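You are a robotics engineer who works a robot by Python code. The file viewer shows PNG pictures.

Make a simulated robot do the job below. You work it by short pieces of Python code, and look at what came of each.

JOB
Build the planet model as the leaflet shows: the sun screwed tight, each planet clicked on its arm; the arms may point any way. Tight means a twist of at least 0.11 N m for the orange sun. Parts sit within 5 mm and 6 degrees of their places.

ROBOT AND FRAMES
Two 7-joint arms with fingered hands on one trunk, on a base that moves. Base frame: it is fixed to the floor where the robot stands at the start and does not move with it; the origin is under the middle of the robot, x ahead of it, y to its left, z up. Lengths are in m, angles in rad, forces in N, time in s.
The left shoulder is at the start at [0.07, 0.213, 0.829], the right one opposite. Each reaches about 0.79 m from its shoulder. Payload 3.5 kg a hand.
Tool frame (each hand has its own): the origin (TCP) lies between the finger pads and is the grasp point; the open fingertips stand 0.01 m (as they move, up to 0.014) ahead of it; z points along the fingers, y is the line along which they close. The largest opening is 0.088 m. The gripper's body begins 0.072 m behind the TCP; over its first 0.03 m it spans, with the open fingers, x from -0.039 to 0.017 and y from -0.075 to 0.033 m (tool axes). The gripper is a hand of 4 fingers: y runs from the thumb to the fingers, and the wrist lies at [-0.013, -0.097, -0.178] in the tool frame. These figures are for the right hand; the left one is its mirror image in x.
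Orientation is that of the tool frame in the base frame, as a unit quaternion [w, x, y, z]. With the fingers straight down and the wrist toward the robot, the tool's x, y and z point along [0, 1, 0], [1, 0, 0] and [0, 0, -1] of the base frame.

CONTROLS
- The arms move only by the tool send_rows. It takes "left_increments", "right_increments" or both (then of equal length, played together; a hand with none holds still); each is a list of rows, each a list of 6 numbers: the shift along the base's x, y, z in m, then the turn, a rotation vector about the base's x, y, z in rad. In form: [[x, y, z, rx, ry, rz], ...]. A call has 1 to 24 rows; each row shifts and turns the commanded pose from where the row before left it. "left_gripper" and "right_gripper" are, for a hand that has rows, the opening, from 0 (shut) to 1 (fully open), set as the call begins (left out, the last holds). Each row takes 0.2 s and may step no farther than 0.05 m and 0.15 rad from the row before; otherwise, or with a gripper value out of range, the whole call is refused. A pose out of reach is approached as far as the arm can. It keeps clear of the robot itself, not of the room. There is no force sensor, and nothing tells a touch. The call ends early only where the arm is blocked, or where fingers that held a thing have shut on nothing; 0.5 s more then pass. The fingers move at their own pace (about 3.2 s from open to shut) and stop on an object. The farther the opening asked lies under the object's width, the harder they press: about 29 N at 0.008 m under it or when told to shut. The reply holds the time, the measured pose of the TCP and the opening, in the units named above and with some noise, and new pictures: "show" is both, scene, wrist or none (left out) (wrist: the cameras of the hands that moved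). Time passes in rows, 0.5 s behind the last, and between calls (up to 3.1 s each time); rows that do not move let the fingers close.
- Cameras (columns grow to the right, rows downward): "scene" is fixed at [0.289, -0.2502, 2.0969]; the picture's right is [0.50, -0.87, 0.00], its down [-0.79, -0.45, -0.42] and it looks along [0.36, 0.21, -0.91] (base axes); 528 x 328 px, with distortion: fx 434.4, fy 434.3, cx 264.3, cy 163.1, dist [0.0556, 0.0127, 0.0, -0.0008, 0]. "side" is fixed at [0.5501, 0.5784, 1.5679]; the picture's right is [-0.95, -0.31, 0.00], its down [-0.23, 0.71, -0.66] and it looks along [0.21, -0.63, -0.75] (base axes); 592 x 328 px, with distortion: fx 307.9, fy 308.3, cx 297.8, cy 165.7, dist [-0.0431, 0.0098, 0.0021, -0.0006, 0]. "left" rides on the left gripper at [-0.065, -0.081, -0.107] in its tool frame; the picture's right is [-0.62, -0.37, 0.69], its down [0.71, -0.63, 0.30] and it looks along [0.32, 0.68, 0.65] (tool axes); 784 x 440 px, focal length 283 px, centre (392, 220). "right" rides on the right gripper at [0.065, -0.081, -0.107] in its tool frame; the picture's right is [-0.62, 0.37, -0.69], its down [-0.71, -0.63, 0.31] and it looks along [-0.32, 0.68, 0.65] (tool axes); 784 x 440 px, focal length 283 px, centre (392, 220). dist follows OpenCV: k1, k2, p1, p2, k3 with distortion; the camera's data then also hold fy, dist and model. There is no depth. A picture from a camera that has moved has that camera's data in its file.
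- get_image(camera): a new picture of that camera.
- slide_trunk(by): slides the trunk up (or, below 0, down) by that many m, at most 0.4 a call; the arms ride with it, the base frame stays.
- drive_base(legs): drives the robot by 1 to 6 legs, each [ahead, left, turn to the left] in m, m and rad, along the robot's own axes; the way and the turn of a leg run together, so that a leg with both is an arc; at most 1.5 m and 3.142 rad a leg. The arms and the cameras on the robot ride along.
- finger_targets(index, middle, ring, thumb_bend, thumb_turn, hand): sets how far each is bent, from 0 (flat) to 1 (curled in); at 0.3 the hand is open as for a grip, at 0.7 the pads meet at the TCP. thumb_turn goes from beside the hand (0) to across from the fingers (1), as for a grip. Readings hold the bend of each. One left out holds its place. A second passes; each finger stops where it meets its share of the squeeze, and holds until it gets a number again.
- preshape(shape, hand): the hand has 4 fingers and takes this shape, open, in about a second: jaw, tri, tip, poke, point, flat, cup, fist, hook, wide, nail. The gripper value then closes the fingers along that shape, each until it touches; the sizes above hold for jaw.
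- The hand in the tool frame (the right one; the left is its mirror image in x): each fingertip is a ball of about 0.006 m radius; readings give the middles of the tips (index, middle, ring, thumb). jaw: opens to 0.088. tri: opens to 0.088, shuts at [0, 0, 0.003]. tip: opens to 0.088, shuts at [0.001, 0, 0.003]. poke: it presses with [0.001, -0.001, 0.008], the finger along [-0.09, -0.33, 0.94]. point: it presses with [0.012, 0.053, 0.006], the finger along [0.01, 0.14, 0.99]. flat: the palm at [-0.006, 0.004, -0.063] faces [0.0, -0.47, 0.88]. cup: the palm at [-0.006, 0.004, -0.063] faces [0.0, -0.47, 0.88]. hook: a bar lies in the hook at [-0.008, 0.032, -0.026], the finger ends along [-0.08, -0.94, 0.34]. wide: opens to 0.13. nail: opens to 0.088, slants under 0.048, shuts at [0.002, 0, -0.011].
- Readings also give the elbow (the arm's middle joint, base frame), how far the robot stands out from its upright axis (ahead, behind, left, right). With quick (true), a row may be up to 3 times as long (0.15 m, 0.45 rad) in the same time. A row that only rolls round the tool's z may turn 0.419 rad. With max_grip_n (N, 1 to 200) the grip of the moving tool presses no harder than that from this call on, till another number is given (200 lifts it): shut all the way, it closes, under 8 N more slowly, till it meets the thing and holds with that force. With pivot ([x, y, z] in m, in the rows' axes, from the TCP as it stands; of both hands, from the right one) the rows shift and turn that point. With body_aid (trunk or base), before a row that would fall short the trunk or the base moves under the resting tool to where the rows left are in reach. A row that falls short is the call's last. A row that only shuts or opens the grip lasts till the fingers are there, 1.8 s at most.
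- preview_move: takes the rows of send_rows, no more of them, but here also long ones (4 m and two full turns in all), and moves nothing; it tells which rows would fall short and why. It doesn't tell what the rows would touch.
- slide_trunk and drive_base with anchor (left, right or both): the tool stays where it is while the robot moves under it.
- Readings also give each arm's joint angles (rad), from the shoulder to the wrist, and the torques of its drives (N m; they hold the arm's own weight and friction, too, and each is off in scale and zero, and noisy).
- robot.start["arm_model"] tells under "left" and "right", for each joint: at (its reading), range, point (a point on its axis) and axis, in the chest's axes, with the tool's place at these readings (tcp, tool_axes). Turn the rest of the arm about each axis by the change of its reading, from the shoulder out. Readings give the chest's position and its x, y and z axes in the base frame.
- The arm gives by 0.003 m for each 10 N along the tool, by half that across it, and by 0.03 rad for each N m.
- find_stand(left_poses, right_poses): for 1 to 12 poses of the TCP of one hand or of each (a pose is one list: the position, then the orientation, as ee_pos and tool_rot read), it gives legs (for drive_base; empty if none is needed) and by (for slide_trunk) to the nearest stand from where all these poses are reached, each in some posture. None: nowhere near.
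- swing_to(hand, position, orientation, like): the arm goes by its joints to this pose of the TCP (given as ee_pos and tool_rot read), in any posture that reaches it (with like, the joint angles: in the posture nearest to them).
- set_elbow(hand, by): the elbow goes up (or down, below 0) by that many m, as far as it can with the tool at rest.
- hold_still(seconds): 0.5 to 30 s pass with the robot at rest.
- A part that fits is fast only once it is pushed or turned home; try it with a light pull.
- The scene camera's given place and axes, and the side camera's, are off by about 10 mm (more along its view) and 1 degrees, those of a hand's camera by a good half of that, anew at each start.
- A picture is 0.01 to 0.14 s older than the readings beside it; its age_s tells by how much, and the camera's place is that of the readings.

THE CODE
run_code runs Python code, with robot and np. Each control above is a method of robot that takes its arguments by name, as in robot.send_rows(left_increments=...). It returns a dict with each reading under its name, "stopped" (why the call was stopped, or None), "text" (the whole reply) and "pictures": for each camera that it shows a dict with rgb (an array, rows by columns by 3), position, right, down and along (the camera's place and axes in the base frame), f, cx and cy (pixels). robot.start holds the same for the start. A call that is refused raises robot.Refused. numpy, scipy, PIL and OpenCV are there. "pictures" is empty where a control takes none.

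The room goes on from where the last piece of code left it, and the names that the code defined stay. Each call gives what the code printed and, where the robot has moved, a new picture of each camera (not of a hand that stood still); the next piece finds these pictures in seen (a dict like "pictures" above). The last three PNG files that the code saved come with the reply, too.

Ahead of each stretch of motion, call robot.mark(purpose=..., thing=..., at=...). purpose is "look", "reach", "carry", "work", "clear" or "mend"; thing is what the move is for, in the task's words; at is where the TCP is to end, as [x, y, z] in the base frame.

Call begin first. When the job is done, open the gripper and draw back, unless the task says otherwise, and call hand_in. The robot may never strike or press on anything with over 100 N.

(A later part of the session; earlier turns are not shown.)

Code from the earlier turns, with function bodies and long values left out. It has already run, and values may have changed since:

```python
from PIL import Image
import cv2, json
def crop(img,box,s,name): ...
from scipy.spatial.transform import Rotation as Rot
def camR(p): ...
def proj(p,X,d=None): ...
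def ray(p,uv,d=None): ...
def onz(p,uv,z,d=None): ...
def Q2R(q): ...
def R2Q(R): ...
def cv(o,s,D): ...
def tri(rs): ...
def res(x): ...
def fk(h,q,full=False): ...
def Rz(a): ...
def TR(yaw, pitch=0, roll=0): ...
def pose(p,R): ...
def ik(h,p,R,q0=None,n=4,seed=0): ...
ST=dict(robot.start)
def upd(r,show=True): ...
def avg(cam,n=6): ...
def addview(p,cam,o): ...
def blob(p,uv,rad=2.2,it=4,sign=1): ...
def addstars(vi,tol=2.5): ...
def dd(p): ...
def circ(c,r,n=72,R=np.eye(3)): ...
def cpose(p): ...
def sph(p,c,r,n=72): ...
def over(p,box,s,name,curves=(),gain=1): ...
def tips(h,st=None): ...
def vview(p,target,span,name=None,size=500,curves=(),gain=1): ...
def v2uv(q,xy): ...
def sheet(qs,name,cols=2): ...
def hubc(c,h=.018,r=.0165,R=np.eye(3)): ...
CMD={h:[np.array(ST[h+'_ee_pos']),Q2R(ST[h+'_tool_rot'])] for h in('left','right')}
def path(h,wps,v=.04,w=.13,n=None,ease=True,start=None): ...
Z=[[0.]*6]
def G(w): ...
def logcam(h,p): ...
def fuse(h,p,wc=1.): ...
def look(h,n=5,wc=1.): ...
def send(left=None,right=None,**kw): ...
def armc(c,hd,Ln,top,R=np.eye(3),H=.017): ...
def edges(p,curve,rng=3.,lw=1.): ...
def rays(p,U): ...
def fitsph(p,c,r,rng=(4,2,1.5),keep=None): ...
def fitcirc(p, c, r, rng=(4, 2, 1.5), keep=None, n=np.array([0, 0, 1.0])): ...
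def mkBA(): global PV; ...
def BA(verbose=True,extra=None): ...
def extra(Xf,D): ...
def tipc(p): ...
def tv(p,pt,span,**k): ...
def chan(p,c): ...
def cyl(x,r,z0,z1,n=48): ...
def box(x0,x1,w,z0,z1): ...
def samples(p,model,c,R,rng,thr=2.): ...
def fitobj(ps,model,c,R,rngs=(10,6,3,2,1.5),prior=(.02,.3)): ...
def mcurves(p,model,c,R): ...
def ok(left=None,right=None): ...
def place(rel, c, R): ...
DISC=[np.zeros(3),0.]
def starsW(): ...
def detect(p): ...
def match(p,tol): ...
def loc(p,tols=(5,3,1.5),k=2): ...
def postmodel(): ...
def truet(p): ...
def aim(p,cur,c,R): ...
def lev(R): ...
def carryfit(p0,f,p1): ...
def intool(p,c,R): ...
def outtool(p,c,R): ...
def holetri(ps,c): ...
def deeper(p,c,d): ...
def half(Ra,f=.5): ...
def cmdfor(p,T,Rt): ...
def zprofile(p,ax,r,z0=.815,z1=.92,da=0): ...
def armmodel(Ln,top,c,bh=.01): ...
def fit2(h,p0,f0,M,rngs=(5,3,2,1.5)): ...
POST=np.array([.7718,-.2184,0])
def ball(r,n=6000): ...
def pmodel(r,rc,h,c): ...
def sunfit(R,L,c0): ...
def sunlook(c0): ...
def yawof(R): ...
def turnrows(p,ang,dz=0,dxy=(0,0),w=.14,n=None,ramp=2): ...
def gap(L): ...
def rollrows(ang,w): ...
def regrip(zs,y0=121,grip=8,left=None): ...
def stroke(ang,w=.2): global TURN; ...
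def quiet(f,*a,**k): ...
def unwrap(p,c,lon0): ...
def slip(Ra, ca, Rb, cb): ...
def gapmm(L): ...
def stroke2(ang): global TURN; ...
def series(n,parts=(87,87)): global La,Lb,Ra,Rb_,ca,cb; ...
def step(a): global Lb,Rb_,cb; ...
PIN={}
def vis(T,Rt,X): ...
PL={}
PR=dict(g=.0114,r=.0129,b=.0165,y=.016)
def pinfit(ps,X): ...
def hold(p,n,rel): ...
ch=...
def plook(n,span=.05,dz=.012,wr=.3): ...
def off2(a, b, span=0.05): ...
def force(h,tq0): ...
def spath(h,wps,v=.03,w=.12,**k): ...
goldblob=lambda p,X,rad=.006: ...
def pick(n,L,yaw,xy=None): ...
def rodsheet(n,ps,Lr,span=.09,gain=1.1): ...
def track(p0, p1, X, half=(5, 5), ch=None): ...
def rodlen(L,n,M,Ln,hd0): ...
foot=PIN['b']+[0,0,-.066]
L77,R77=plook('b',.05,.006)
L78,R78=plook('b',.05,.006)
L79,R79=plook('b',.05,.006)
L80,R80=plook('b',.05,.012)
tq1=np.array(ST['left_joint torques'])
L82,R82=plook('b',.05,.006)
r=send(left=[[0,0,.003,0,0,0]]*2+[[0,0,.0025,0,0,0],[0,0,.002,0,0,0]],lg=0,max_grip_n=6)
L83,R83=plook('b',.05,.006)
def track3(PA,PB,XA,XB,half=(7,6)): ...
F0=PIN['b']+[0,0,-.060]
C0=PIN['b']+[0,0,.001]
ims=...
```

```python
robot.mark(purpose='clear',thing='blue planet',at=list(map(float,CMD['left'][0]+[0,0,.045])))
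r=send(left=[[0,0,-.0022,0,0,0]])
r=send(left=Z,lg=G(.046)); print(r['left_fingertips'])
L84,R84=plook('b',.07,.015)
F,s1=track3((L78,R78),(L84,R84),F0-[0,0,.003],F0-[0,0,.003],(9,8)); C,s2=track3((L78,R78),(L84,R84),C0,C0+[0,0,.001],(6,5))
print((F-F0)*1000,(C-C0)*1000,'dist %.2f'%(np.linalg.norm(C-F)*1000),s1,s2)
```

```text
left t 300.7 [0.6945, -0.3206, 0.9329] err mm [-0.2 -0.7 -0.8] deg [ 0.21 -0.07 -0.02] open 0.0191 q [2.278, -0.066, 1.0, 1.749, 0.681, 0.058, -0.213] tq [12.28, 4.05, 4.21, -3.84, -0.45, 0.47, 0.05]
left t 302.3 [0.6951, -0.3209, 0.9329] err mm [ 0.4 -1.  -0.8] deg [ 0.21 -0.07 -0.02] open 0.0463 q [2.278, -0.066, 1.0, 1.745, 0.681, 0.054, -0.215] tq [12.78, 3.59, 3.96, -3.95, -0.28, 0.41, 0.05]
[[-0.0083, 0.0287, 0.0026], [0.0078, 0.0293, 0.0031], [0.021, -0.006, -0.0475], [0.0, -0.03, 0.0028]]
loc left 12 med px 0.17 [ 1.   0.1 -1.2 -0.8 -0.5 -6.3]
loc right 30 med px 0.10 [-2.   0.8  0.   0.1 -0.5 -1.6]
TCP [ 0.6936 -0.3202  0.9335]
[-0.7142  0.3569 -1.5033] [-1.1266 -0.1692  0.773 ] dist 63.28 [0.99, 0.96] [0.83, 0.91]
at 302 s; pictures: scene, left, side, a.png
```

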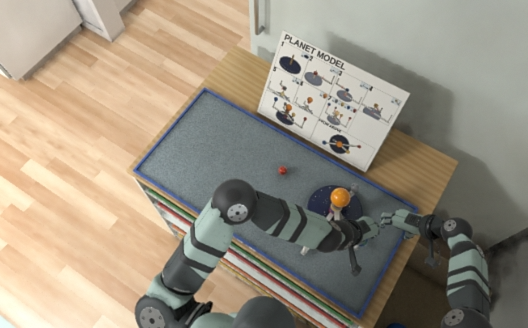

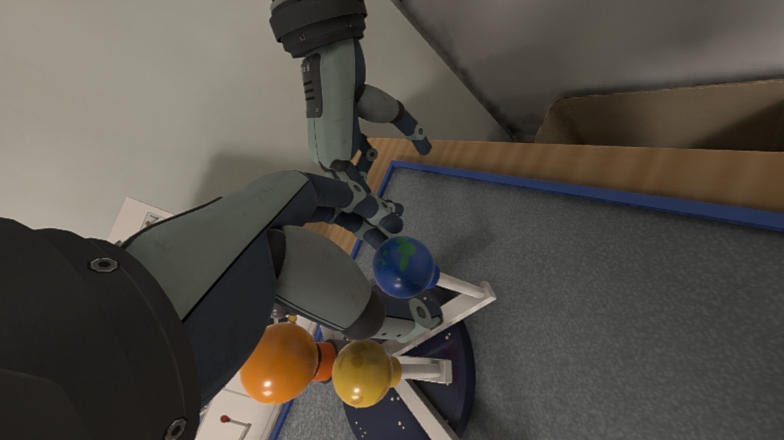

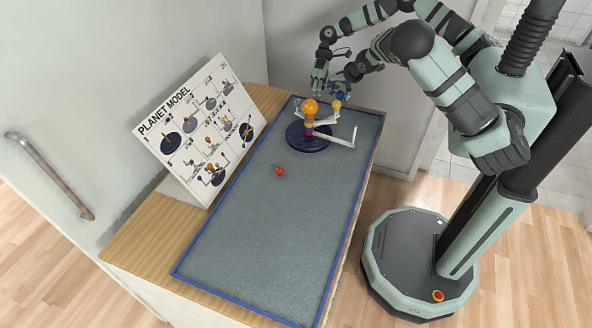

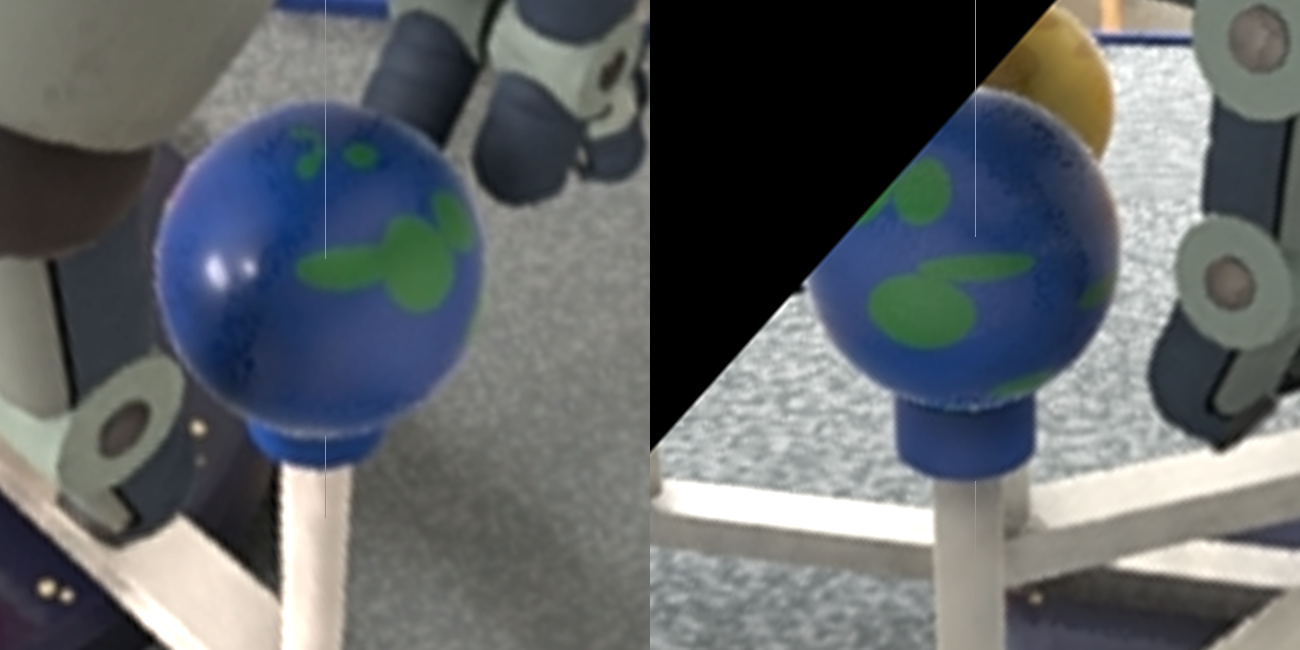

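```python
print({k:v for k,v in ST.items() if k not in('pictures','text')})
print([j['range'] for j in robot.start['arm_model']['right']['joints']] if 'joints' in robot.start['arm_model']['right'] else robot.start['arm_model']['right'])
Image.fromarray(R84['rgb'].astype(np.uint8)).save('c.png')
```

```text
{'stopped': None, 't': 302.3, 'left_ee_pos': [0.6951, -0.3209, 0.9329], 'left_tool_rot': [0.007, 0.865, 0.501, 0.005], 'left_opening': 0.0463, 'left_shape': 'tri', 'left_bend': [0.49, 0.49, 0.96, 0.49, 1.0], 'left_fingertips': [[-0.0083, 0.0287, 0.0026], [0.0078, 0.0293, 0.0031], [0.021, -0.006, -0.0475], [0.0, -0.03, 0.0028]], 'left_joint angles': [2.278, -0.066, 1.0, 1.745, 0.681, 0.054, -0.215], 'left_joint torques': [12.78, 3.59, 3.96, -3.95, -0.28, 0.41, 0.05], 'left_elbow': [0.5135, -0.0497, 1.2781], 'right_ee_pos': [0.7802, -0.3898, 0.8848], 'right_tool_rot': [-0.004, 0.04, 0.998, 0.043], 'right_opening': 0.0492, 'right_shape': 'tri', 'right_bend': [0.48, 0.48, 0.95, 0.48, 1.0], 'right_fingertips': [[0.0069, 0.0296, 0.0028], [-0.0077, 0.0312, 0.0029], [-0.021, -0.0062, -0.047], [0.0004, -0.032, 0.0023]], 'right_joint angles': [2.051, 0.435, 0.312, 1.244, -0.401, -0.895, -1.398], 'right_joint torques': [20.35, -1.39, 2.9, -4.87, -0.91, 0.03, 0.01], 'right_elbow': [0.5326, -0.5471, 1.1983], 'trunk travel left (down, up)': [-0.662, 0.178], 'robot x, y, heading': [0.2086, -0.2141, -0.007], 'stands out': [0.619, 0.265, 0.273, 0.399], 'chest position': [0.2146, -0.2194, 1.0978], 'chest axes': [[1.0, -0.0029, -0.0037], [0.0029, 1.0, 0.0012], [0.0037, -0.0012, 1.0]], 'arm_model': {'left': {'at': [2.91732, -0.03962, 0.09058, 0.72676, 1.00496, -1.51913, -0.91595], 'range': [[-1.15192, 2.96706], [-0.40143, 2.56563], [-2.56563, 2.56563], [0.03491, 2.51327], [-1.46608, 1.46608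], [-2.00713, 2.00713], [-3.00197, 3.00197]], 'point': [[0.068, 0.1458, 0.0003], [0.068, 0.2133, 0.0002], [0.0875, 0.2098, 0.0865], [0.161, 0.1991, 0.2814], [0.3236, 0.1806, 0.4336], [0.3609, 0.2378, 0.4572], [0.3942, 0.2378, 0.4134]], 'axis': [[0.0, -1.0, 0.0005], [-0.9755, 0.0001, 0.2201], [-0.22, 0.0391, -0.9747], [0.0969, 0.9951, 0.018], [-0.5793, 0.0417, 0.8141], [0.6313, -0.6089, 0.4804], [-0.6052, 0.0007, 0.7961]], 'slides': [False, False, False, False, False, False, False], 'tcp': [0.4585, 0.2251, 0.2798], 'tool_axes': [[0.0003, 1.0, -0.0006], [1.0, -0.0003, 0.0042], [0.0042, -0.0006, -1.0]]}, 'right': {'at': [2.89829, 0.18448, -0.23876, 0.75224, -0.7114, -1.46084, 0.41626], 'range': [[-1.15192, 2.96706], [-0.40143, 2.56563], [-2.56563, 2.56563], [0.03491, 2.51327], [-1.46608, 1.46608], [-2.00713, 2.00713], [-3.00197, 3.00197]], 'point': [[0.068, -0.145, 0.0004], [0.068, -0.2125, 0.0004], [0.0888, -0.2287, 0.0849], [0.1642, -0.2732, 0.2742], [0.3283, -0.3368, 0.4119], [0.3855, -0.3077, 0.4453], [0.4188, -0.3077, 0.4015]], 'axis': [[0.0, -1.0, 0.0005], [0.9711, -0.0001, -0.2385], [0.2345, -0.1831, 0.9547], [0.2722, 0.9552, 0.1163], [0.5212, -0.0448, -0.8522], [0.3219, -0.9145, 0.2449], [0.6048, -0.0004, -0.7963]], 'slides': [False, False, False, False, False, False, False], 'tcp': [0.4831, -0.2952, 0.2679], 'tool_axes': [[0.0001, 1.0, -0.0004], [1.0, -0.0001, 0.0038], [0.0038, -0.0004, -1.0]]}}, "left joints allow a turn about the tool's z of": [2.269, -0.524], 'stopped in row 9 (left hand)': 'the held thing left the tool; the commanded pose is now the measured one', "right joints allow a turn about the tool's z of": [3.316, -0.524], 'stopped in row 5 (right hand)': 'the held thing left the tool; the commanded pose is now the measured one'}
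{'at': [2.89829, 0.18448, -0.23876, 0.75224, -0.7114, -1.46084, 0.41626], 'range': [[-1.15192, 2.96706], [-0.40143, 2.56563], [-2.56563, 2.56563], [0.03491, 2.51327], [-1.46608, 1.46608], [-2.00713, 2.00713], [-3.00197, 3.00197]], 'point': [[0.068, -0.145, 0.0004], [0.068, -0.2125, 0.0004], [0.0888, -0.2287, 0.0849], [0.1642, -0.2732, 0.2742], [0.3283, -0.3368, 0.4119], [0.3855, -0.3077, 0.4453], [0.4188, -0.3077, 0.4015]], 'axis': [[0.0, -1.0, 0.0005], [0.9711, -0.0001, -0.2385], [0.2345, -0.1831, 0.9547], [0.2722, 0.9552, 0.1163], [0.5212, -0.0448, -0.8522], [0.3219, -0.9145, 0.2449], [0.6048, -0.0004, -0.7963]], 'slides': [False, False, False, False, False, False, False], 'tcp': [0.4831, -0.2952, 0.2679], 'tool_axes': [[0.0001, 1.0, -0.0004], [1.0, -0.0001, 0.0038], [0.0038, -0.0004, -1.0]]}
at 302 s; pictures: c.png
```

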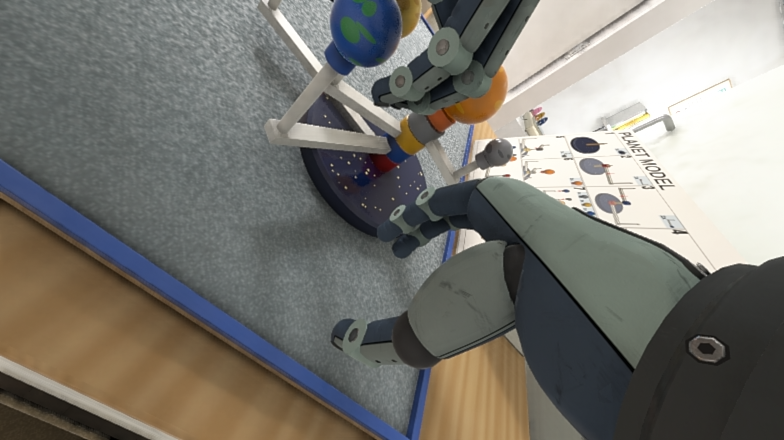

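```python
DISC[0]=np.array(DISC[0])+[.0012,-.0009,0]; POST=POST+[.0012,-.0009,0]
for k in PIN: PIN[k]=PIN[k]+[.0012,-.0009,0]
def seg(a,b,r,n=14): return np.c_[np.linspace(a,b,n),np.full(n,r)]
ZA={'r':.832,'b':.850,'y':.868,'g':.886}
OB=np.vstack([seg(POST+[0,0,.823],POST+[0,0,.91],.014),[[*POST[:2],.9357,.0265]]]+[np.vstack([seg(POST+[0,0,ZA[k]],np.r_[PIN[k][:2],ZA[k]],.007),seg(np.r_[PIN[k][:2],ZA[k]],PIN[k],.004),[[*(PIN[k]+[0,0,.004]),.008]],[[*(PIN[k]+[0,0,.007+PR[k]]),PR[k]]]]) for k in 'byg'])
def boxd(P,lo,hi): return np.linalg.norm(np.maximum(0,np.maximum(np.array(lo)-P,P-np.array(hi))),axis=1)
def segd(P,a,b): a,b=np.array(a),np.array(b); s=np.clip((P-a)@(b-a)/((b-a)@(b-a)),0,1); return np.linalg.norm(P-a-s[:,None]*(b-a),axis=1)
def clr(T,Rt):
    P=(OB[:,:3]-T)@Rt
    return (np.minimum.reduce([boxd(P,[-.039,-.046,-.109],[.02,.035,-.015]),boxd(P,[-.012,-.01,-.02],[.014,.02,.009]),boxd(P,[-.039,-.075,-.11],[.02,.033,-.072]),segd(P,[.065,-.081,-.107],[.02,-.09,-.14])-.03,segd(P,[-.01,-.04,-.1],[-.013,-.097,-.178])-.05])-OB[:,3]).min()
def los(T,Rt): cam=T+Rt@[.065,-.081,-.107]; return min((segd(OB[:,:3],cam,PIN['r']+[0,0,dz])-OB[:,3]).min() for dz in(0,.015))
res=[]
for hd in(-100,-90,-80,-70,-60):
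  for yaw in range(80,141,5):
    for pit in(-5,-15,-25,-35):
      for roll in(-15,0,15):
        Rt=TR(yaw,pit,roll); T=POST+.07*np.array([np.cos(np.radians(hd)),np.sin(np.radians(hd)),0])+[0,0,.831]
        v=vis(T,Rt,[PIN['r']+[0,0,-.005],PIN['r']+[0,0,.022]]).min(); c_=clr(T,Rt); l=los(T,Rt)
        if v>12 and c_>.008 and l>.006:
            e,mg,q=ik('right',T-ch,Rt,q0=ST['right_joint angles'],n=1); cam=T+Rt@[.065,-.081,-.107]; dv=PIN['r']-cam
            res.append((hd,yaw,pit,roll,round(v),round(c_*1000),round(l*1000),round(e,2),round(mg,2),round(np.degrees(np.arctan2(dv[1],dv[0]))),round(cam[2],3)))
for x in res:
    if x[7]<.05: print(*x)
print(len(res))
```

```text
44
at 302 s; pictures: none, as the robot has not moved
```

```python
for x in res: print(*x)
print(ch, fk('right',ST['right_joint angles'])[0]+ch)
for yaw in(40,55,70,85,100,115):
    print(yaw,[(pit,)+tuple(np.round(ik('right',POST+[.02,-.067,.831]-ch,TR(yaw,pit),q0=ST['right_joint angles'],n=2)[:2],2).tolist()) for pit in(5,-5,-15,-25)])
```

```text
-100 130 -35 0 84 8 7 2.81 0.11 129 0.872
-100 130 -35 15 75 8 6 5.47 0.03 134 0.883
-100 135 -35 0 76 9 13 3.64 0.08 131 0.872
-100 140 -35 0 61 10 9 4.43 0.04 133 0.872
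-90 115 -25 15 23 10 6 2.8 0.16 130 0.906
-90 115 -35 15 56 15 8 3.89 0.16 129 0.883
-90 120 -35 15 69 13 11 4.75 0.13 132 0.883
-90 125 -35 0 62 15 6 2.79 0.16 128 0.872
-90 125 -35 15 81 11 7 5.57 0.09 134 0.883
-90 130 -25 0 52 9 8 2.25 0.16 130 0.894
-90 130 -35 0 77 16 12 3.66 0.13 130 0.872
-90 135 -25 0 67 11 9 3.0 0.15 132 0.894
-90 135 -35 0 83 17 10 4.5 0.1 132 0.872
-90 140 -35 -15 81 13 10 2.96 0.13 129 0.855
-90 140 -35 0 69 15 7 5.29 0.06 134 0.872
-80 110 -35 15 34 16 8 3.84 0.16 129 0.883
-80 115 -35 15 49 12 11 4.74 0.16 131 0.883
-80 120 -35 0 36 16 6 2.73 0.16 128 0.872
-80 120 -35 15 63 9 8 5.61 0.15 133 0.883
-80 125 -25 0 25 11 8 2.32 0.16 130 0.894
-80 125 -35 0 53 15 11 3.64 0.16 130 0.872
-80 130 -25 0 42 10 9 3.11 0.16 132 0.894
-80 130 -35 0 69 14 11 4.51 0.16 132 0.872
-80 135 -25 -15 53 15 9 1.41 0.16 129 0.875
-80 135 -25 0 59 10 6 3.85 0.16 134 0.894
-80 135 -35 -15 70 19 9 2.89 0.16 129 0.855
-80 135 -35 0 84 13 7 5.36 0.12 134 0.872
-80 140 -15 -15 55 12 10 0.62 0.17 131 0.894
-80 140 -25 -15 71 16 12 2.25 0.16 131 0.875
-80 140 -35 -15 86 19 14 3.8 0.15 131 0.855
-70 110 -35 15 25 16 11 4.65 0.16 132 0.883
-70 115 -35 15 41 13 8 5.56 0.16 133 0.883
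-70 120 -35 0 24 11 12 3.54 0.16 130 0.872
-70 125 -35 0 43 9 11 4.45 0.16 132 0.872
-70 130 -25 -15 19 11 9 1.36 0.16 129 0.875
-70 130 -35 -15 40 13 9 2.75 0.16 129 0.855
-70 135 -15 -15 21 9 10 0.71 0.17 131 0.894
-70 135 -25 -15 40 11 12 2.23 0.16 131 0.875
-70 135 -35 -15 58 13 14 3.7 0.16 131 0.855
-70 140 -15 -15 42 10 8 1.45 0.16 133 0.894
-70 140 -25 -15 60 11 9 3.07 0.16 133 0.875
-70 140 -35 -15 76 13 11 4.62 0.16 133 0.855
-60 110 -35 15 14 15 7 5.41 0.16 134 0.883
-60 125 -35 0 31 8 7 5.22 0.16 134 0.872
[ 0.2149 -0.2189  1.099 ] [ 0.7806 -0.3882  0.8891]
40 [(5, 0.0, 0.58), (-5, 0.0, 0.7), (-15, 0.0, 0.81), (-25, 0.0, 0.77)]
55 [(5, 0.0, 0.59), (-5, 0.0, 0.7), (-15, 0.0, 0.81), (-25, 0.0, 0.86)]
70 [(5, 0.0, 0.6), (-5, 0.0, 0.7), (-15, 0.0, 0.76), (-25, 0.0, 0.84)]
85 [(5, 0.0, 0.59), (-5, 0.0, 0.66), (-15, 0.0, 0.75), (-25, 0.0, 0.82)]
100 [(5, 0.0, 0.52), (-5, 0.0, 0.62), (-15, 0.0, 0.7), (-25, 0.0, 0.63)]
115 [(5, 0.0, 0.46), (-5, 0.0, 0.51), (-15, 0.13, 0.19), (-25, 1.2, 0.16)]
at 302 s; pictures: none, as the robot has not moved
```

```python
def los2(T,Rt):
    cam=T+Rt@[.065,-.081,-.107]; D=np.linalg.norm(PIN['r']-cam); dd_=np.linalg.norm(OB[:,:3]-cam,axis=1)
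    return min(((segd(OB[:,:3],cam,PIN['r']+[0,0,dz])-OB[:,3])*D/dd_).min() for dz in(0,.008,.016))
res=[]
for hd in(-105,-100,-95,-90,-85,-80):
 for rr in(.07,.076):
  for yaw in range(90,141,3):
    for pit in(0,-6,-12,-18,-24,-30,-36):
      for roll in(-24,-16,-8,0,8):
        Rt=TR(yaw,pit,roll); T=POST+rr*np.array([np.cos(np.radians(hd)),np.sin(np.radians(hd)),0])+[0,0,.831]
        c_=clr(T,Rt)
        if c_<.010: continue
        l=los2(T,Rt)
        if l<.011: continue
        v=vis(T,Rt,[PIN['r']+[0,0,-.005],PIN['r']+[0,0,.018]]).min()
        if v>14:
            e,mg,q=ik('right',T-ch,Rt,q0=ST['right_joint angles'],n=1); cam=T+Rt@[.065,-.081,-.107]; dv=PIN['r']-cam
            if e<.05: res.append((hd,rr,yaw,pit,roll,round(v),round(c_*1000),round(l*1000),round(e,2),round(mg,2),round(np.degrees(np.arctan2(dv[1],dv[0]))),round(cam[2],3)))
for x in res: print(*x)
print(len(res))
```

```text
-95 0.07 108 -36 0 15 10 15 0.0 0.48 120 0.87
-95 0.076 102 -36 8 17 13 17 0.01 0.39 120 0.876
-95 0.076 108 -36 0 20 12 19 0.0 0.47 119 0.87
-95 0.076 111 -36 0 31 12 12 0.01 0.32 120 0.87
-95 0.076 117 -36 -8 39 10 13 0.0 0.4 120 0.862
-90 0.076 114 -36 -8 22 14 14 0.0 0.46 120 0.862
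-90 0.076 117 -36 -16 22 11 21 0.0 0.53 119 0.852
-90 0.076 120 -36 -16 34 12 14 0.0 0.49 120 0.852
-85 0.076 120 -36 -24 16 13 20 0.0 0.55 119 0.841
-85 0.076 123 -30 -24 21 11 13 0.0 0.59 120 0.852
-85 0.076 123 -36 -24 29 13 13 0.0 0.5 120 0.841
-80 0.07 138 -12 -16 45 11 13 0.01 0.4 130 0.897
12
at 302 s; pictures: none, as the robot has not moved
```

```python
RH=TR(108,-36,0); TH=POST+.075*np.array([np.cos(np.radians(-94.5)),np.sin(np.radians(-94.5)),0])+[0,0,.831]
print(TH,clr(TH,RH),los2(TH,RH),vis(TH,RH,[PIN['r']+[0,0,-.005],PIN['r']+[0,0,.018]]))
hov=TH+[.004,-.012,.014]
rr_=spath('right',[(hov-[0,0,.003],RH)],v=.014,w=.085)
def sim(h,rows):
    p,R=CMD[h][0].copy(),CMD[h][1].copy(); o=[]
    for x in rows: p=p+x[:3]; R=Rot.from_rotvec(x[3:]).as_matrix()@R; o.append((p,R))
    return o
print([round(clr(p+[0,0,.003],R)*1000) for p,R in sim('right',rr_)])
P=(OB[:,:3]-TH)@RH
for nm,dv in(('box',boxd(P,[-.039,-.046,-.109],[.02,.035,-.015])),('cam',segd(P,[.065,-.081,-.107],[.02,-.09,-.14])-.03),('wrist',segd(P,[-.01,-.04,-.1],[-.013,-.097,-.178])-.05)):
    i=(dv-OB[:,3]).argmin(); print(nm,(dv-OB[:,3])[i],OB[i],P[i])
e,mg,q=ik('right',TH-ch,RH,q0=ST['right_joint angles'],n=1); print(q,(fk('right',q,True)[2]+ch).round(3))
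p0=CMD['left'][0]
lw=[(p0+[0,0,.04],CMD['left'][1]),(np.array([.70,-.285,.992]),TR(-29,-1)),(np.array([.745,-.17,.992]),TR(-23,-1)),(np.array([.795,-.055,.925]),TR(-17,-1)),(np.array([.8103,-.0162,.872]),TR(-15,-1)),(np.array([.8103,-.0162,.855]),TR(-15,-1))]
lr=spath('left',lw,v=.036); print(len(lr),len(rr_)); print(np.array([p for p,R in sim('left',lr)]).round(3))
print(ok(lr,Z*(len(lr)-len(rr_))+rr_))
for yaw in(-15,-25,-35,-45,-55): print(yaw,ik('left',PIN['r']+[0,0,.035]-ch,TR(yaw,-1),q0=ST['left_joint angles'],n=1))
```

```text
[ 0.7671 -0.2941  0.831 ] 0.01219829505434886 0.017703932128747085 [38.8083 18.5975]
[59, 55, 51, 48, 45, 41, 34, 26, 21, 19]
box 0.01219829505434886 [ 0.7307 -0.2746  0.85    0.007 ] [0.0286 0.0353 0.0021]
cam 0.08961750220155701 [ 0.6944 -0.3219  0.85    0.007 ] [ 0.0778  0.0079 -0.0177]
wrist 0.06464592956904053 [ 0.6944 -0.3219  0.9321  0.0165] [ 0.0778  0.0561 -0.0842]
[ 1.3592  0.3082  1.1605  0.5486 -0.0001 -1.5387 -1.9946] [[ 0.283 -0.364  1.099]
 [ 0.283 -0.431  1.099]
 [ 0.365 -0.458  1.082]
 [ 0.563 -0.496  1.028]
 [ 0.771 -0.478  0.947]
 [ 0.836 -0.464  0.918]
 [ 0.819 -0.414  0.902]]
14 10
[[ 0.695 -0.32   0.948]
 [ 0.695 -0.32   0.971]
 [ 0.699 -0.293  0.991]
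 [ 0.707 -0.259  0.992]
 [ 0.72  -0.225  0.992]
 [ 0.736 -0.192  0.992]
 [ 0.749 -0.16   0.991]
 [ 0.763 -0.129  0.981]
 [ 0.776 -0.099  0.962]
 [ 0.788 -0.071  0.94 ]
 [ 0.799 -0.046  0.917]
 [ 0.808 -0.021  0.889]
 [ 0.81  -0.016  0.867]
 [ 0.81  -0.016  0.855]]
True
-15 (np.float64(0.001605002984283935), np.float64(0.1901455232871041), array([2.4165, 0.2034, 1.1041, 2.3231, 0.9775, 0.2046, 0.2386]))
-25 (np.float64(0.0016297671779541291), np.float64(0.1842700769626875), array([ 2.3092,  0.3432,  1.1746,  2.329 ,  0.9774,  0.2405, -0.0368]))
-35 (np.float64(0.0015805686300352036), np.float64(0.19586447356416015), array([ 2.184 ,  0.4729,  1.2719,  2.3174,  0.9776,  0.2338, -0.3259]))
-45 (np.float64(0.001981310504517281), np.float64(0.22316773991831207), array([ 2.0769,  0.5711,  1.3552,  2.2901,  0.9534,  0.1832, -0.6048]))
-55 (np.float64(0.0018322414707926849), np.float64(0.2571809786385799), array([ 2.1621,  0.6002,  1.2045,  2.2561,  0.7442,  0.0741, -0.8294]))
at 302 s; pictures: scene, side
```

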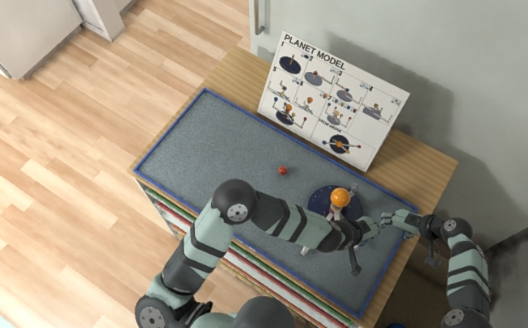

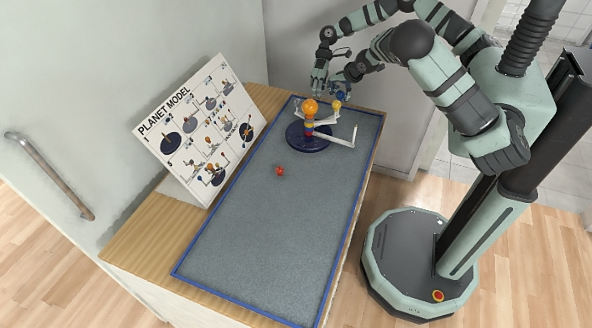

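```python
robot.mark(purpose='reach',thing='red planet (left hand) and base (right hand, to hold it)',at=[0.8103,-0.0162,0.827])
r=robot.preshape(shape='poke',hand='right'); upd(r,False); print(r['right_fingertips'],r['right_opening'])
lr=spath('left',lw,v=.032)
r=send(left=lr,right=Z*(len(lr)-len(rr_))+rr_)
L85=look('left',6); R85=look('right',8,wc=.3); loc(R85); print(truet(R85)[0],hov, r['chest position'], r['right_fingertips'])
zc=.8053+PR['r']+.007; c,uv,r_,e=fitsph(L85,np.r_[PL['r'][0][:2],zc],PR['r'],rng=(8,4,1.5)); print(c,uv,r_,e,onz(L85,uv,zc,dd(L85)))
rodsheet('r',[R85],.078,.12)
```

```text
[[0.0023, 0.0032, 0.0033], [-0.0079, -0.0015, -0.0381], [-0.0205, -0.0056, -0.0445], [0.0104, 0.0014, -0.0323]] 0.0
left t 308.4 [0.8094, -0.0153, 0.8559] err mm [-0.9  0.9  0.9] deg [ 0.22  0.07 -0.11] open 0.0462 q [2.108, 0.574, 0.613, 1.66, 0.421, 0.089, -0.756] tq [14.32, -3.07, 5.03, -2.95, -0.68, 0.27, 0.04]
right t 308.4 [0.7723, -0.3054, 0.8472] err mm [1.2 0.7 5.2] deg [-0.11  0.6   0.59] open 0.0 q [1.323, 0.276, 1.185, 0.408, -0.386, -1.653, -1.62] tq [22.12, 0.69, 2.37, -1.84, -0.83, -0.01, 0.04]
loc right 16 med px 0.19 [-0.8  1.7 -3.2 -0.3 -1.1 -1.7]
[ 0.7736 -0.3076  0.8457] [ 0.7711 -0.3061  0.845 ] [0.2157, -0.2187, 1.0989] [[0.0022, 0.0009, 0.0031], [-0.0085, -0.0033, -0.0392], [-0.0212, -0.0064, -0.0466], [0.005, -0.003, -0.0338]]
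[ 0.8055 -0.0173  0.8319] [433.089  275.7573] 0.01351647711895006 0.2155409807434367 [ 0.8106 -0.0153  0.8252]
at 308 s; pictures: scene, right, left, side, b.png
```

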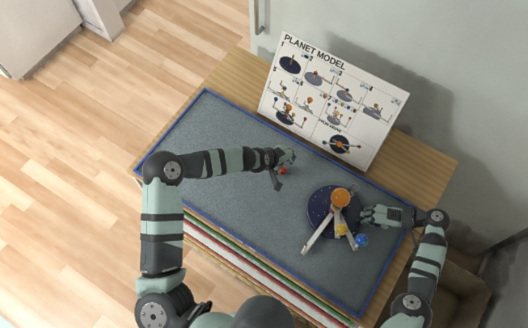

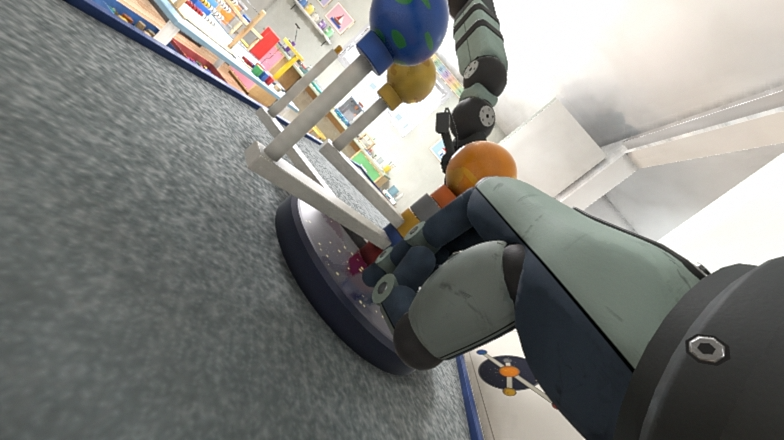

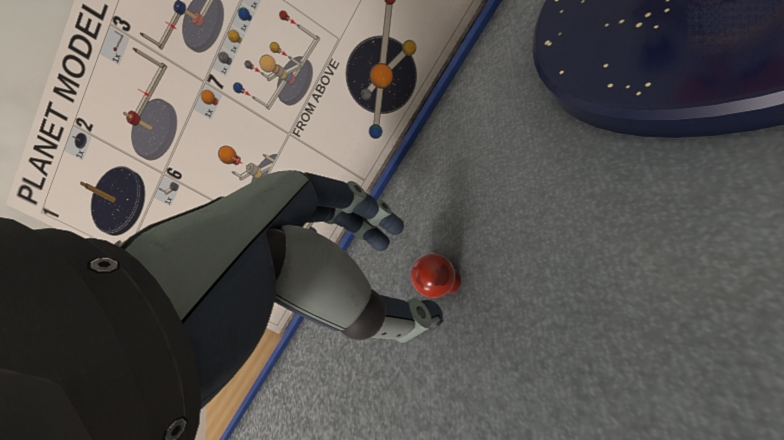

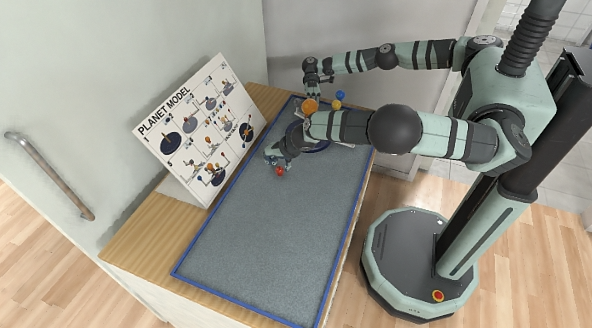

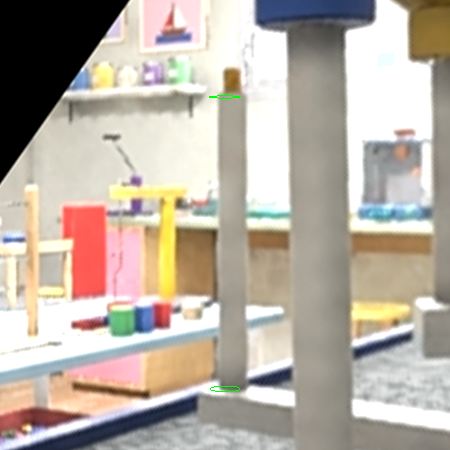

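```python
robot.mark(purpose='reach',thing='red planet',at=[0.8106,-0.0153,0.827])
L86,c,relp,good=pick('r',L85,-15); print(good,c,relp)
```

```text
left t 309.6 [0.8113, -0.0158, 0.8274] err mm [-0.2  0.6  1.1] deg [-0.09 -0.07 -0.33] open 0.035 q [2.021, 0.581, 0.632, 1.63, 0.384, 0.133, -0.791] tq [15.09, -1.74, 5.03, -2.51, -0.85, 0.32, 0.03]
left t 311.3 [0.8111, -0.0157, 0.8275] err mm [-0.4  0.7  1.2] deg [ 0.   -0.   -0.24] open 0.022 q [2.021, 0.581, 0.632, 1.63, 0.386, 0.133, -0.791] tq [14.97, -2.35, 5.27, -2.73, -0.79, 0.28, 0.0]
[[-0.0071, 0.0151, 0.0029], [0.0071, 0.0135, 0.0029], [0.021, -0.0056, -0.0498], [0.0006, -0.0177, 0.0017]]
grip [401.0947 264.9898] 0.013558580181471115 [0.0003 0.0018 0.0019]
left t 312.7 [0.8109, -0.0176, 0.8435] err mm [-0.6 -1.2 -0.8] deg [ 0.   -0.   -0.24] open 0.0204 q [2.07, 0.586, 0.634, 1.649, 0.414, 0.11, -0.777] tq [15.34, -2.05, 4.96, -2.49, -0.79, 0.26, 0.01]
[[-0.0071, 0.0151, 0.0029], [0.0071, 0.0135, 0.0029], [0.0206, -0.0039, -0.0537], [-0.0003, -0.0166, 0.002]]
held [400.2837 264.0019] r 0.0132 e 0.21 [0.0002 0.0023 0.0015] [ 0.8136 -0.0175  0.8424]
True [ 0.8136 -0.0175  0.8424] [0.0002 0.0023 0.0015]
at 313 s; pictures: scene, left, side, b.png
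```

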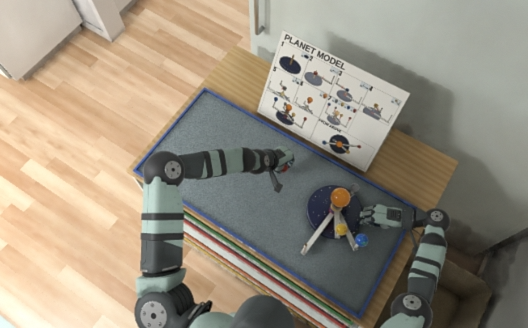

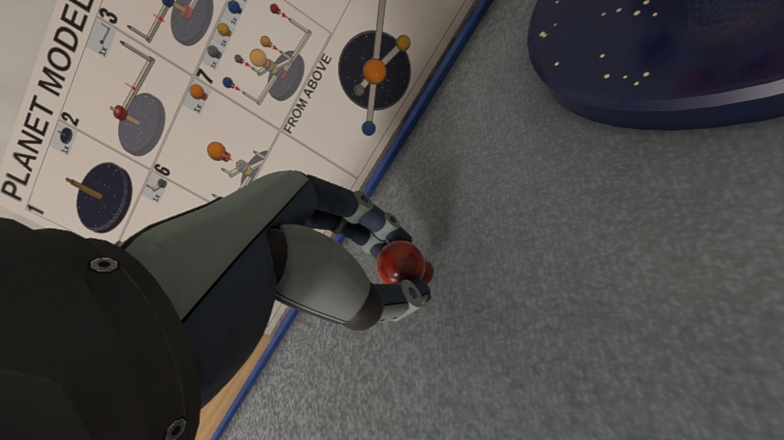

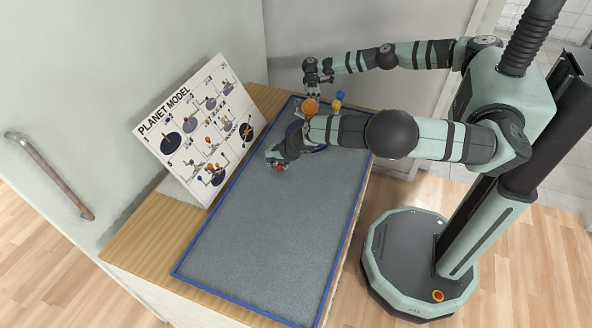

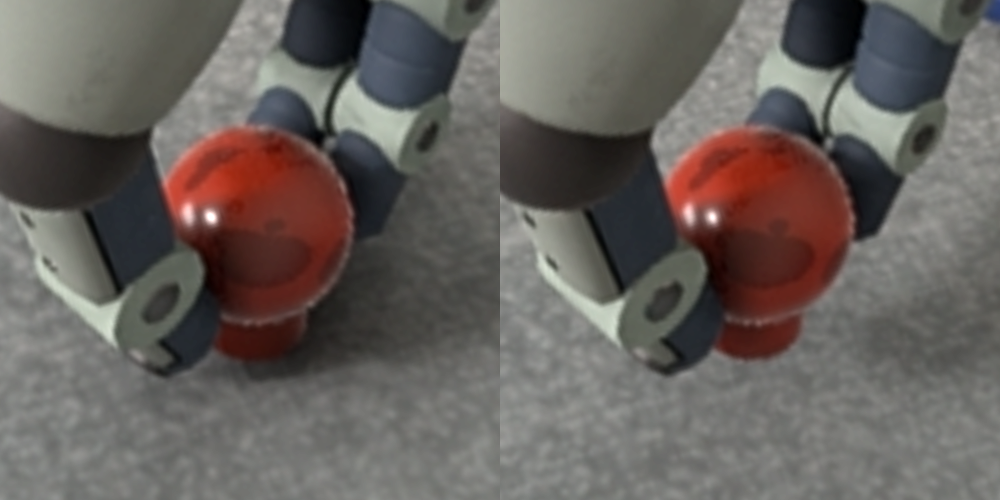

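```python
tqr0=np.array(ST['right_joint torques'])
R86=look('right',8,wc=.3); loc(R86); print(truet(R86)[0]); Tn=(truet(R86)[0]+truet(R85)[0])/2
PIN['r']=PIN['r']+[.0016,.0009,.0005]
tg=aim(L86,(c,np.eye(3)),PIN['r']+[0,0,.007+PR['r']+.007+.012],Rz(-22))
wps=[(np.array([.785,-.04,.89]),TR(-18,-1)),(np.array([.70,-.12,.958]),TR(-28,-1)),(tg[0]+[.012,.011,.012],TR(-36,-1)),tg]
lr=spath('left',wps,v=.032); pr=CMD['right'][0]+TH-Tn
rr_=spath('right',[(pr+[0,0,.006],None),(pr,None)],v=.004,ramp=2)
rr_=Z*max(0,len(lr)-len(rr_))+rr_
if ok(lr,rr_):
    robot.mark(purpose='carry',thing='red planet',at=list(map(float,PIN['r']+[0,0,.021])))
    r=send(left=lr,right=rr_); print(r['left_fingertips'],r['right_fingertips'],force('right',tqr0),r['chest position'])
    L87,R87=plook('r',.06,.014); print(truet(R87)[0],TH)
    c,relp=hold(L87,'r',relp); X=pinfit([L87,R87],PIN['r'])
```

```text
loc right 16 med px 0.18 [-0.8  1.6 -3.4 -0.4 -1.  -0.9]
[ 0.7732 -0.3075  0.8455]
left t 316.3 [0.6115, -0.1955, 0.9504] err mm [ 0.4  1.1 -1.4] deg [-0.09  0.37  0.11] open 0.0189 q [2.48, 0.386, 0.932, 2.337, 0.614, 0.173, -0.328] tq [9.71, -0.47, 3.96, -3.46, -0.4, 0.43, 0.02]
right t 316.3 [0.765, -0.2918, 0.8318] err mm [0.1 0.8 4.4] deg [-0.32  0.53  0.71] open 0.0 q [1.297, 0.267, 1.162, 0.436, -0.419, -1.606, -1.616] tq [21.49, 0.55, 2.18, -2.23, -0.72, 0.11, 0.0]
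[[-0.0082, 0.015, 0.0027], [0.0071, 0.0135, 0.0029], [0.0206, -0.0049, -0.0553], [-0.0009, -0.0169, 0.0023]] [[0.0022, 0.0009, 0.0031], [-0.0085, -0.0033, -0.0392], [-0.0212, -0.0064, -0.0466], [0.005, -0.003, -0.0338]] [ 1.  -0.2 -1.8] [0.2146, -0.2183, 1.0996]
loc left 9 med px 0.15 [ 1.4  0.  -1.1 -0.4  0.3 -0.5]
loc right 7 med px 0.26 [-1.2  2.1 -1.5  0.  -0.3 -0.1]
TCP [ 0.6099 -0.196   0.951 ]
[ 0.7664 -0.2935  0.8297] [ 0.7671 -0.2941  0.831 ]
held [401.1515 264.6134] r 0.0139 e 0.14 [0.0001 0.0019 0.0019] [ 0.6115 -0.197   0.9492]
pin 1 [ 0.6124 -0.1965  0.911 ] r 0.1622 hd 171.9 [np.float64(0.0)]
at 316 s; pictures: scene, right, left, side, a.png
```

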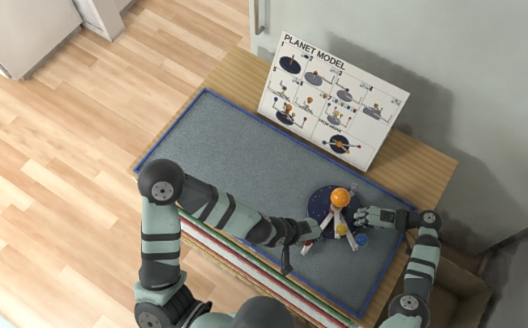

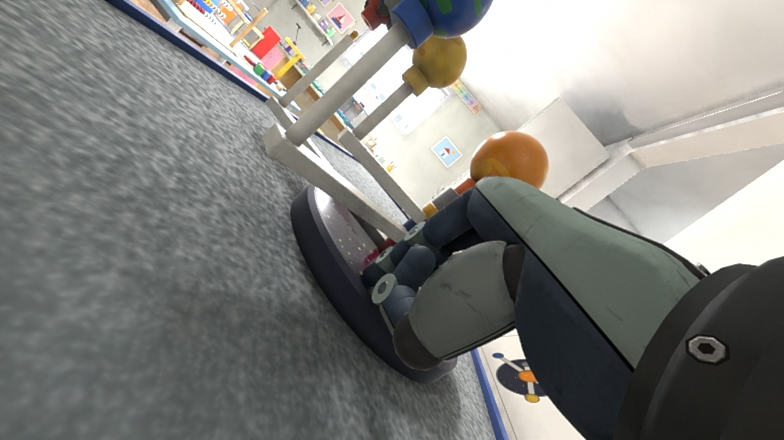

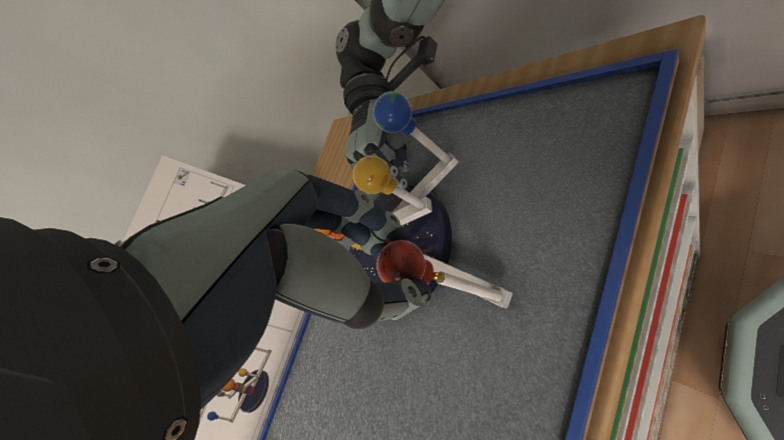

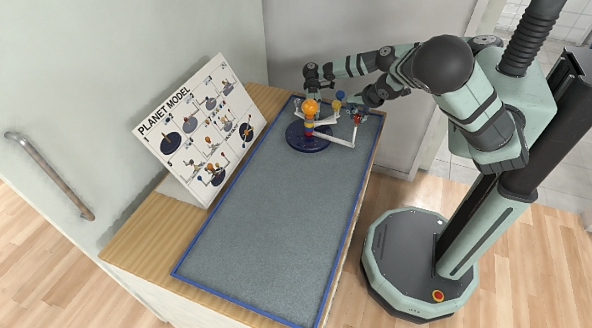

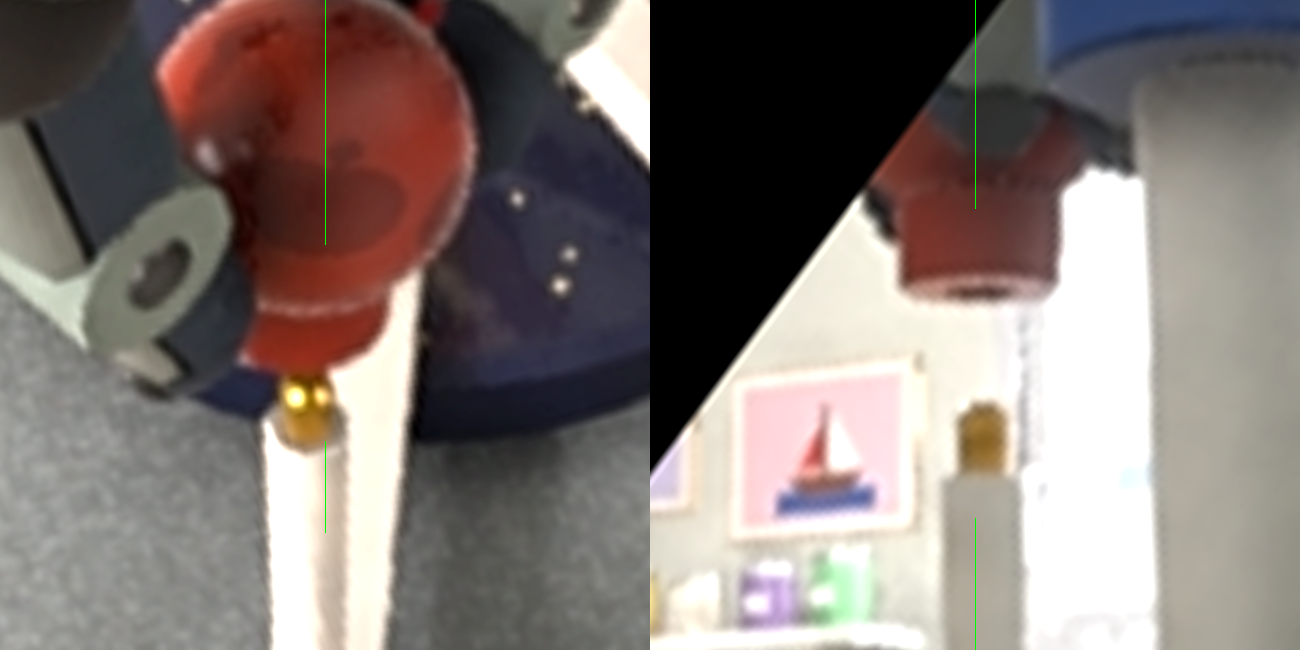

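```python
PIN['r']=X.copy(); tqr1=np.array(ST['right_joint torques'])
d=off2(-3,-2.5,.06)
r=send(left=[list(np.r_[-d+[0,0,-.004],0,0,0]),[0,0,-.004,0,0,0]],right=[[0,0,-.0013,0,0,0]]*2)
print(r['right_fingertips'],force('right',tqr0),force('right',tqr1))
L88,R88=plook('r',.05,.010); print(truet(R88)[0]); tq0=np.array(ST['left_joint torques'])
```

```text
offset mm [-0.4265  0.2899]
left t 317.2 [0.61, -0.1961, 0.9432] err mm [-1.5  0.8 -0.6] deg [0.12 0.22 0.11] open 0.0188 q [2.459, 0.375, 0.923, 2.339, 0.607, 0.201, -0.33] tq [9.81, 0.38, 4.03, -2.94, -0.41, 0.36, 0.03]
right t 317.2 [0.7649, -0.2914, 0.8313] err mm [0.  1.2 6.5] deg [-0.3   0.43  0.67] open 0.0 q [1.295, 0.262, 1.164, 0.429, -0.415, -1.606, -1.62] tq [19.0, 0.47, 1.82, -1.95, -0.5, 0.1, -0.05]
[[0.002, 0.0, 0.0033], [-0.0085, -0.0033, -0.0392], [-0.0212, -0.0064, -0.0466], [0.005, -0.003, -0.0338]] [ 0.6  0.4 -4.8] [-0.4  0.6 -2.9]
loc left 9 med px 0.14 [ 1.4 -0.4 -0.3 -0.6  0.3 -0.9]
loc: few stars 3
TCP [ 0.6099 -0.1971  0.9426]
[ 0.7662 -0.2925  0.8293]
at 317 s; pictures: scene, left, side, a.png
```

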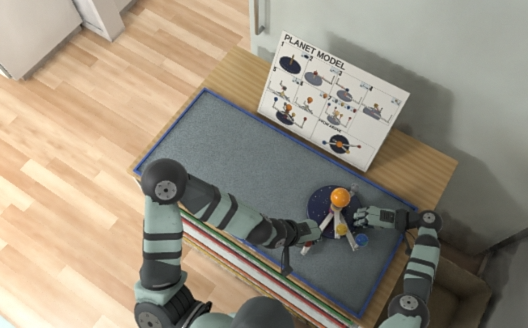

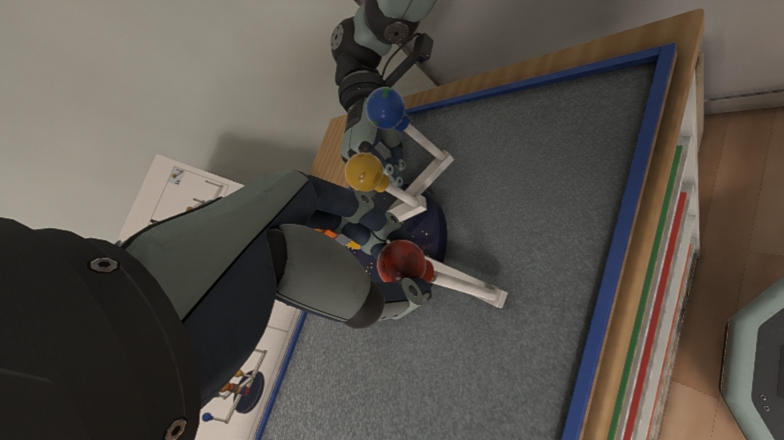

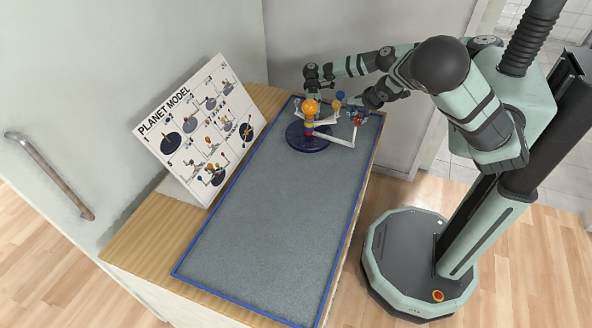

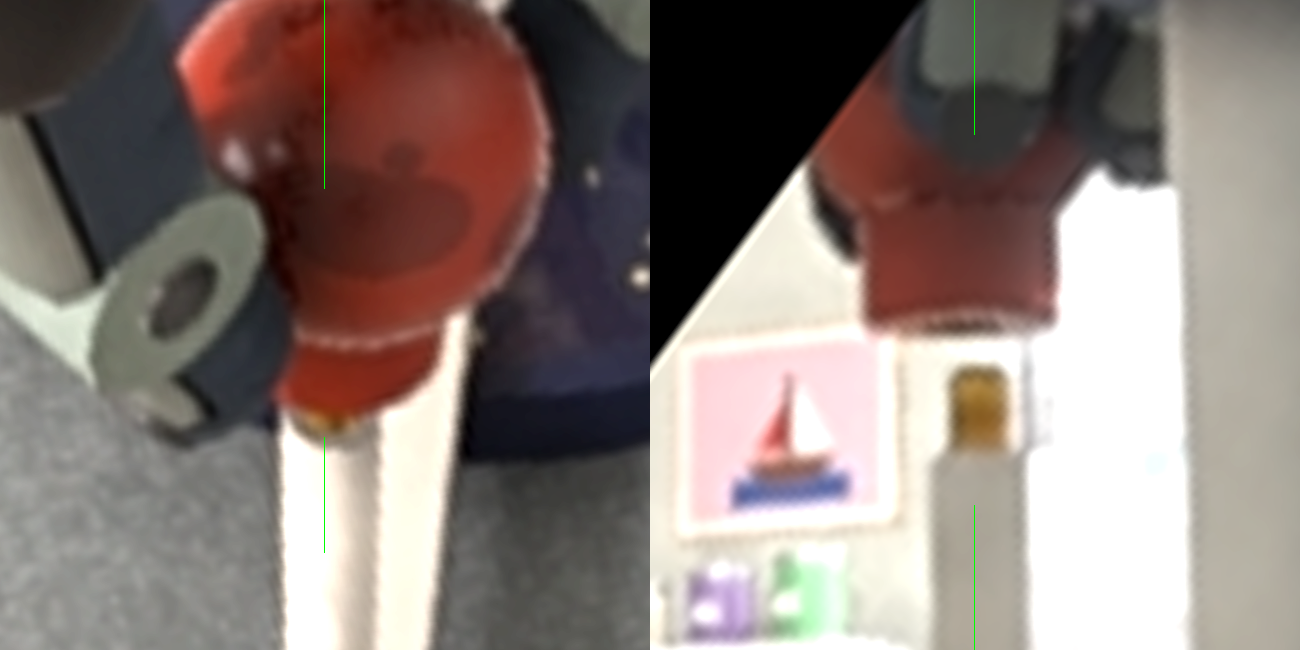

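```python
d=off2(17,-17,.05)
r=send(left=[list(np.r_[-d*1.1+[0,0,-.0012],0,0,0])],right=[[0,0,-.002,0,0,0]])
print(r['right_fingertips'],force('right',tqr0))
L89,R89=plook('r',.05,.010); tq0=(tq0+np.array(ST['left_joint torques']))/2
```

```text
offset mm [-0.7695 -1.3065]
left t 317.7 [0.6105, -0.1955, 0.9429] err mm [-1.8 -0.   0.3] deg [-0.14  0.22  0.11] open 0.0182 q [2.457, 0.38, 0.92, 2.337, 0.606, 0.201, -0.337] tq [9.47, 0.14, 3.77, -3.73, -0.47, 0.32, 0.0]
right t 317.7 [0.7657, -0.2923, 0.8313] err mm [0.8 0.3 8.5] deg [-0.07  0.39  0.52] open 0.0 q [1.292, 0.258, 1.166, 0.421, -0.41, -1.611, -1.627] tq [16.43, -0.22, 1.37, -2.12, -0.26, 0.1, -0.11]
[[0.0018, 0.0015, 0.0032], [-0.0085, -0.0033, -0.0392], [-0.0212, -0.0064, -0.0466], [0.005, -0.003, -0.0338]] [ 0.3  1.3 -8.1]
loc left 7 med px 0.11 [ 0.9 -0.6 -0.1 -0.4  0.3 -1.4]
loc right 4 med px 0.08 [-1.2  2.  -0.5 -0.3  0.1 -0. ]
TCP [ 0.6105 -0.1957  0.9423]
at 318 s; pictures: scene, side, a.png
```

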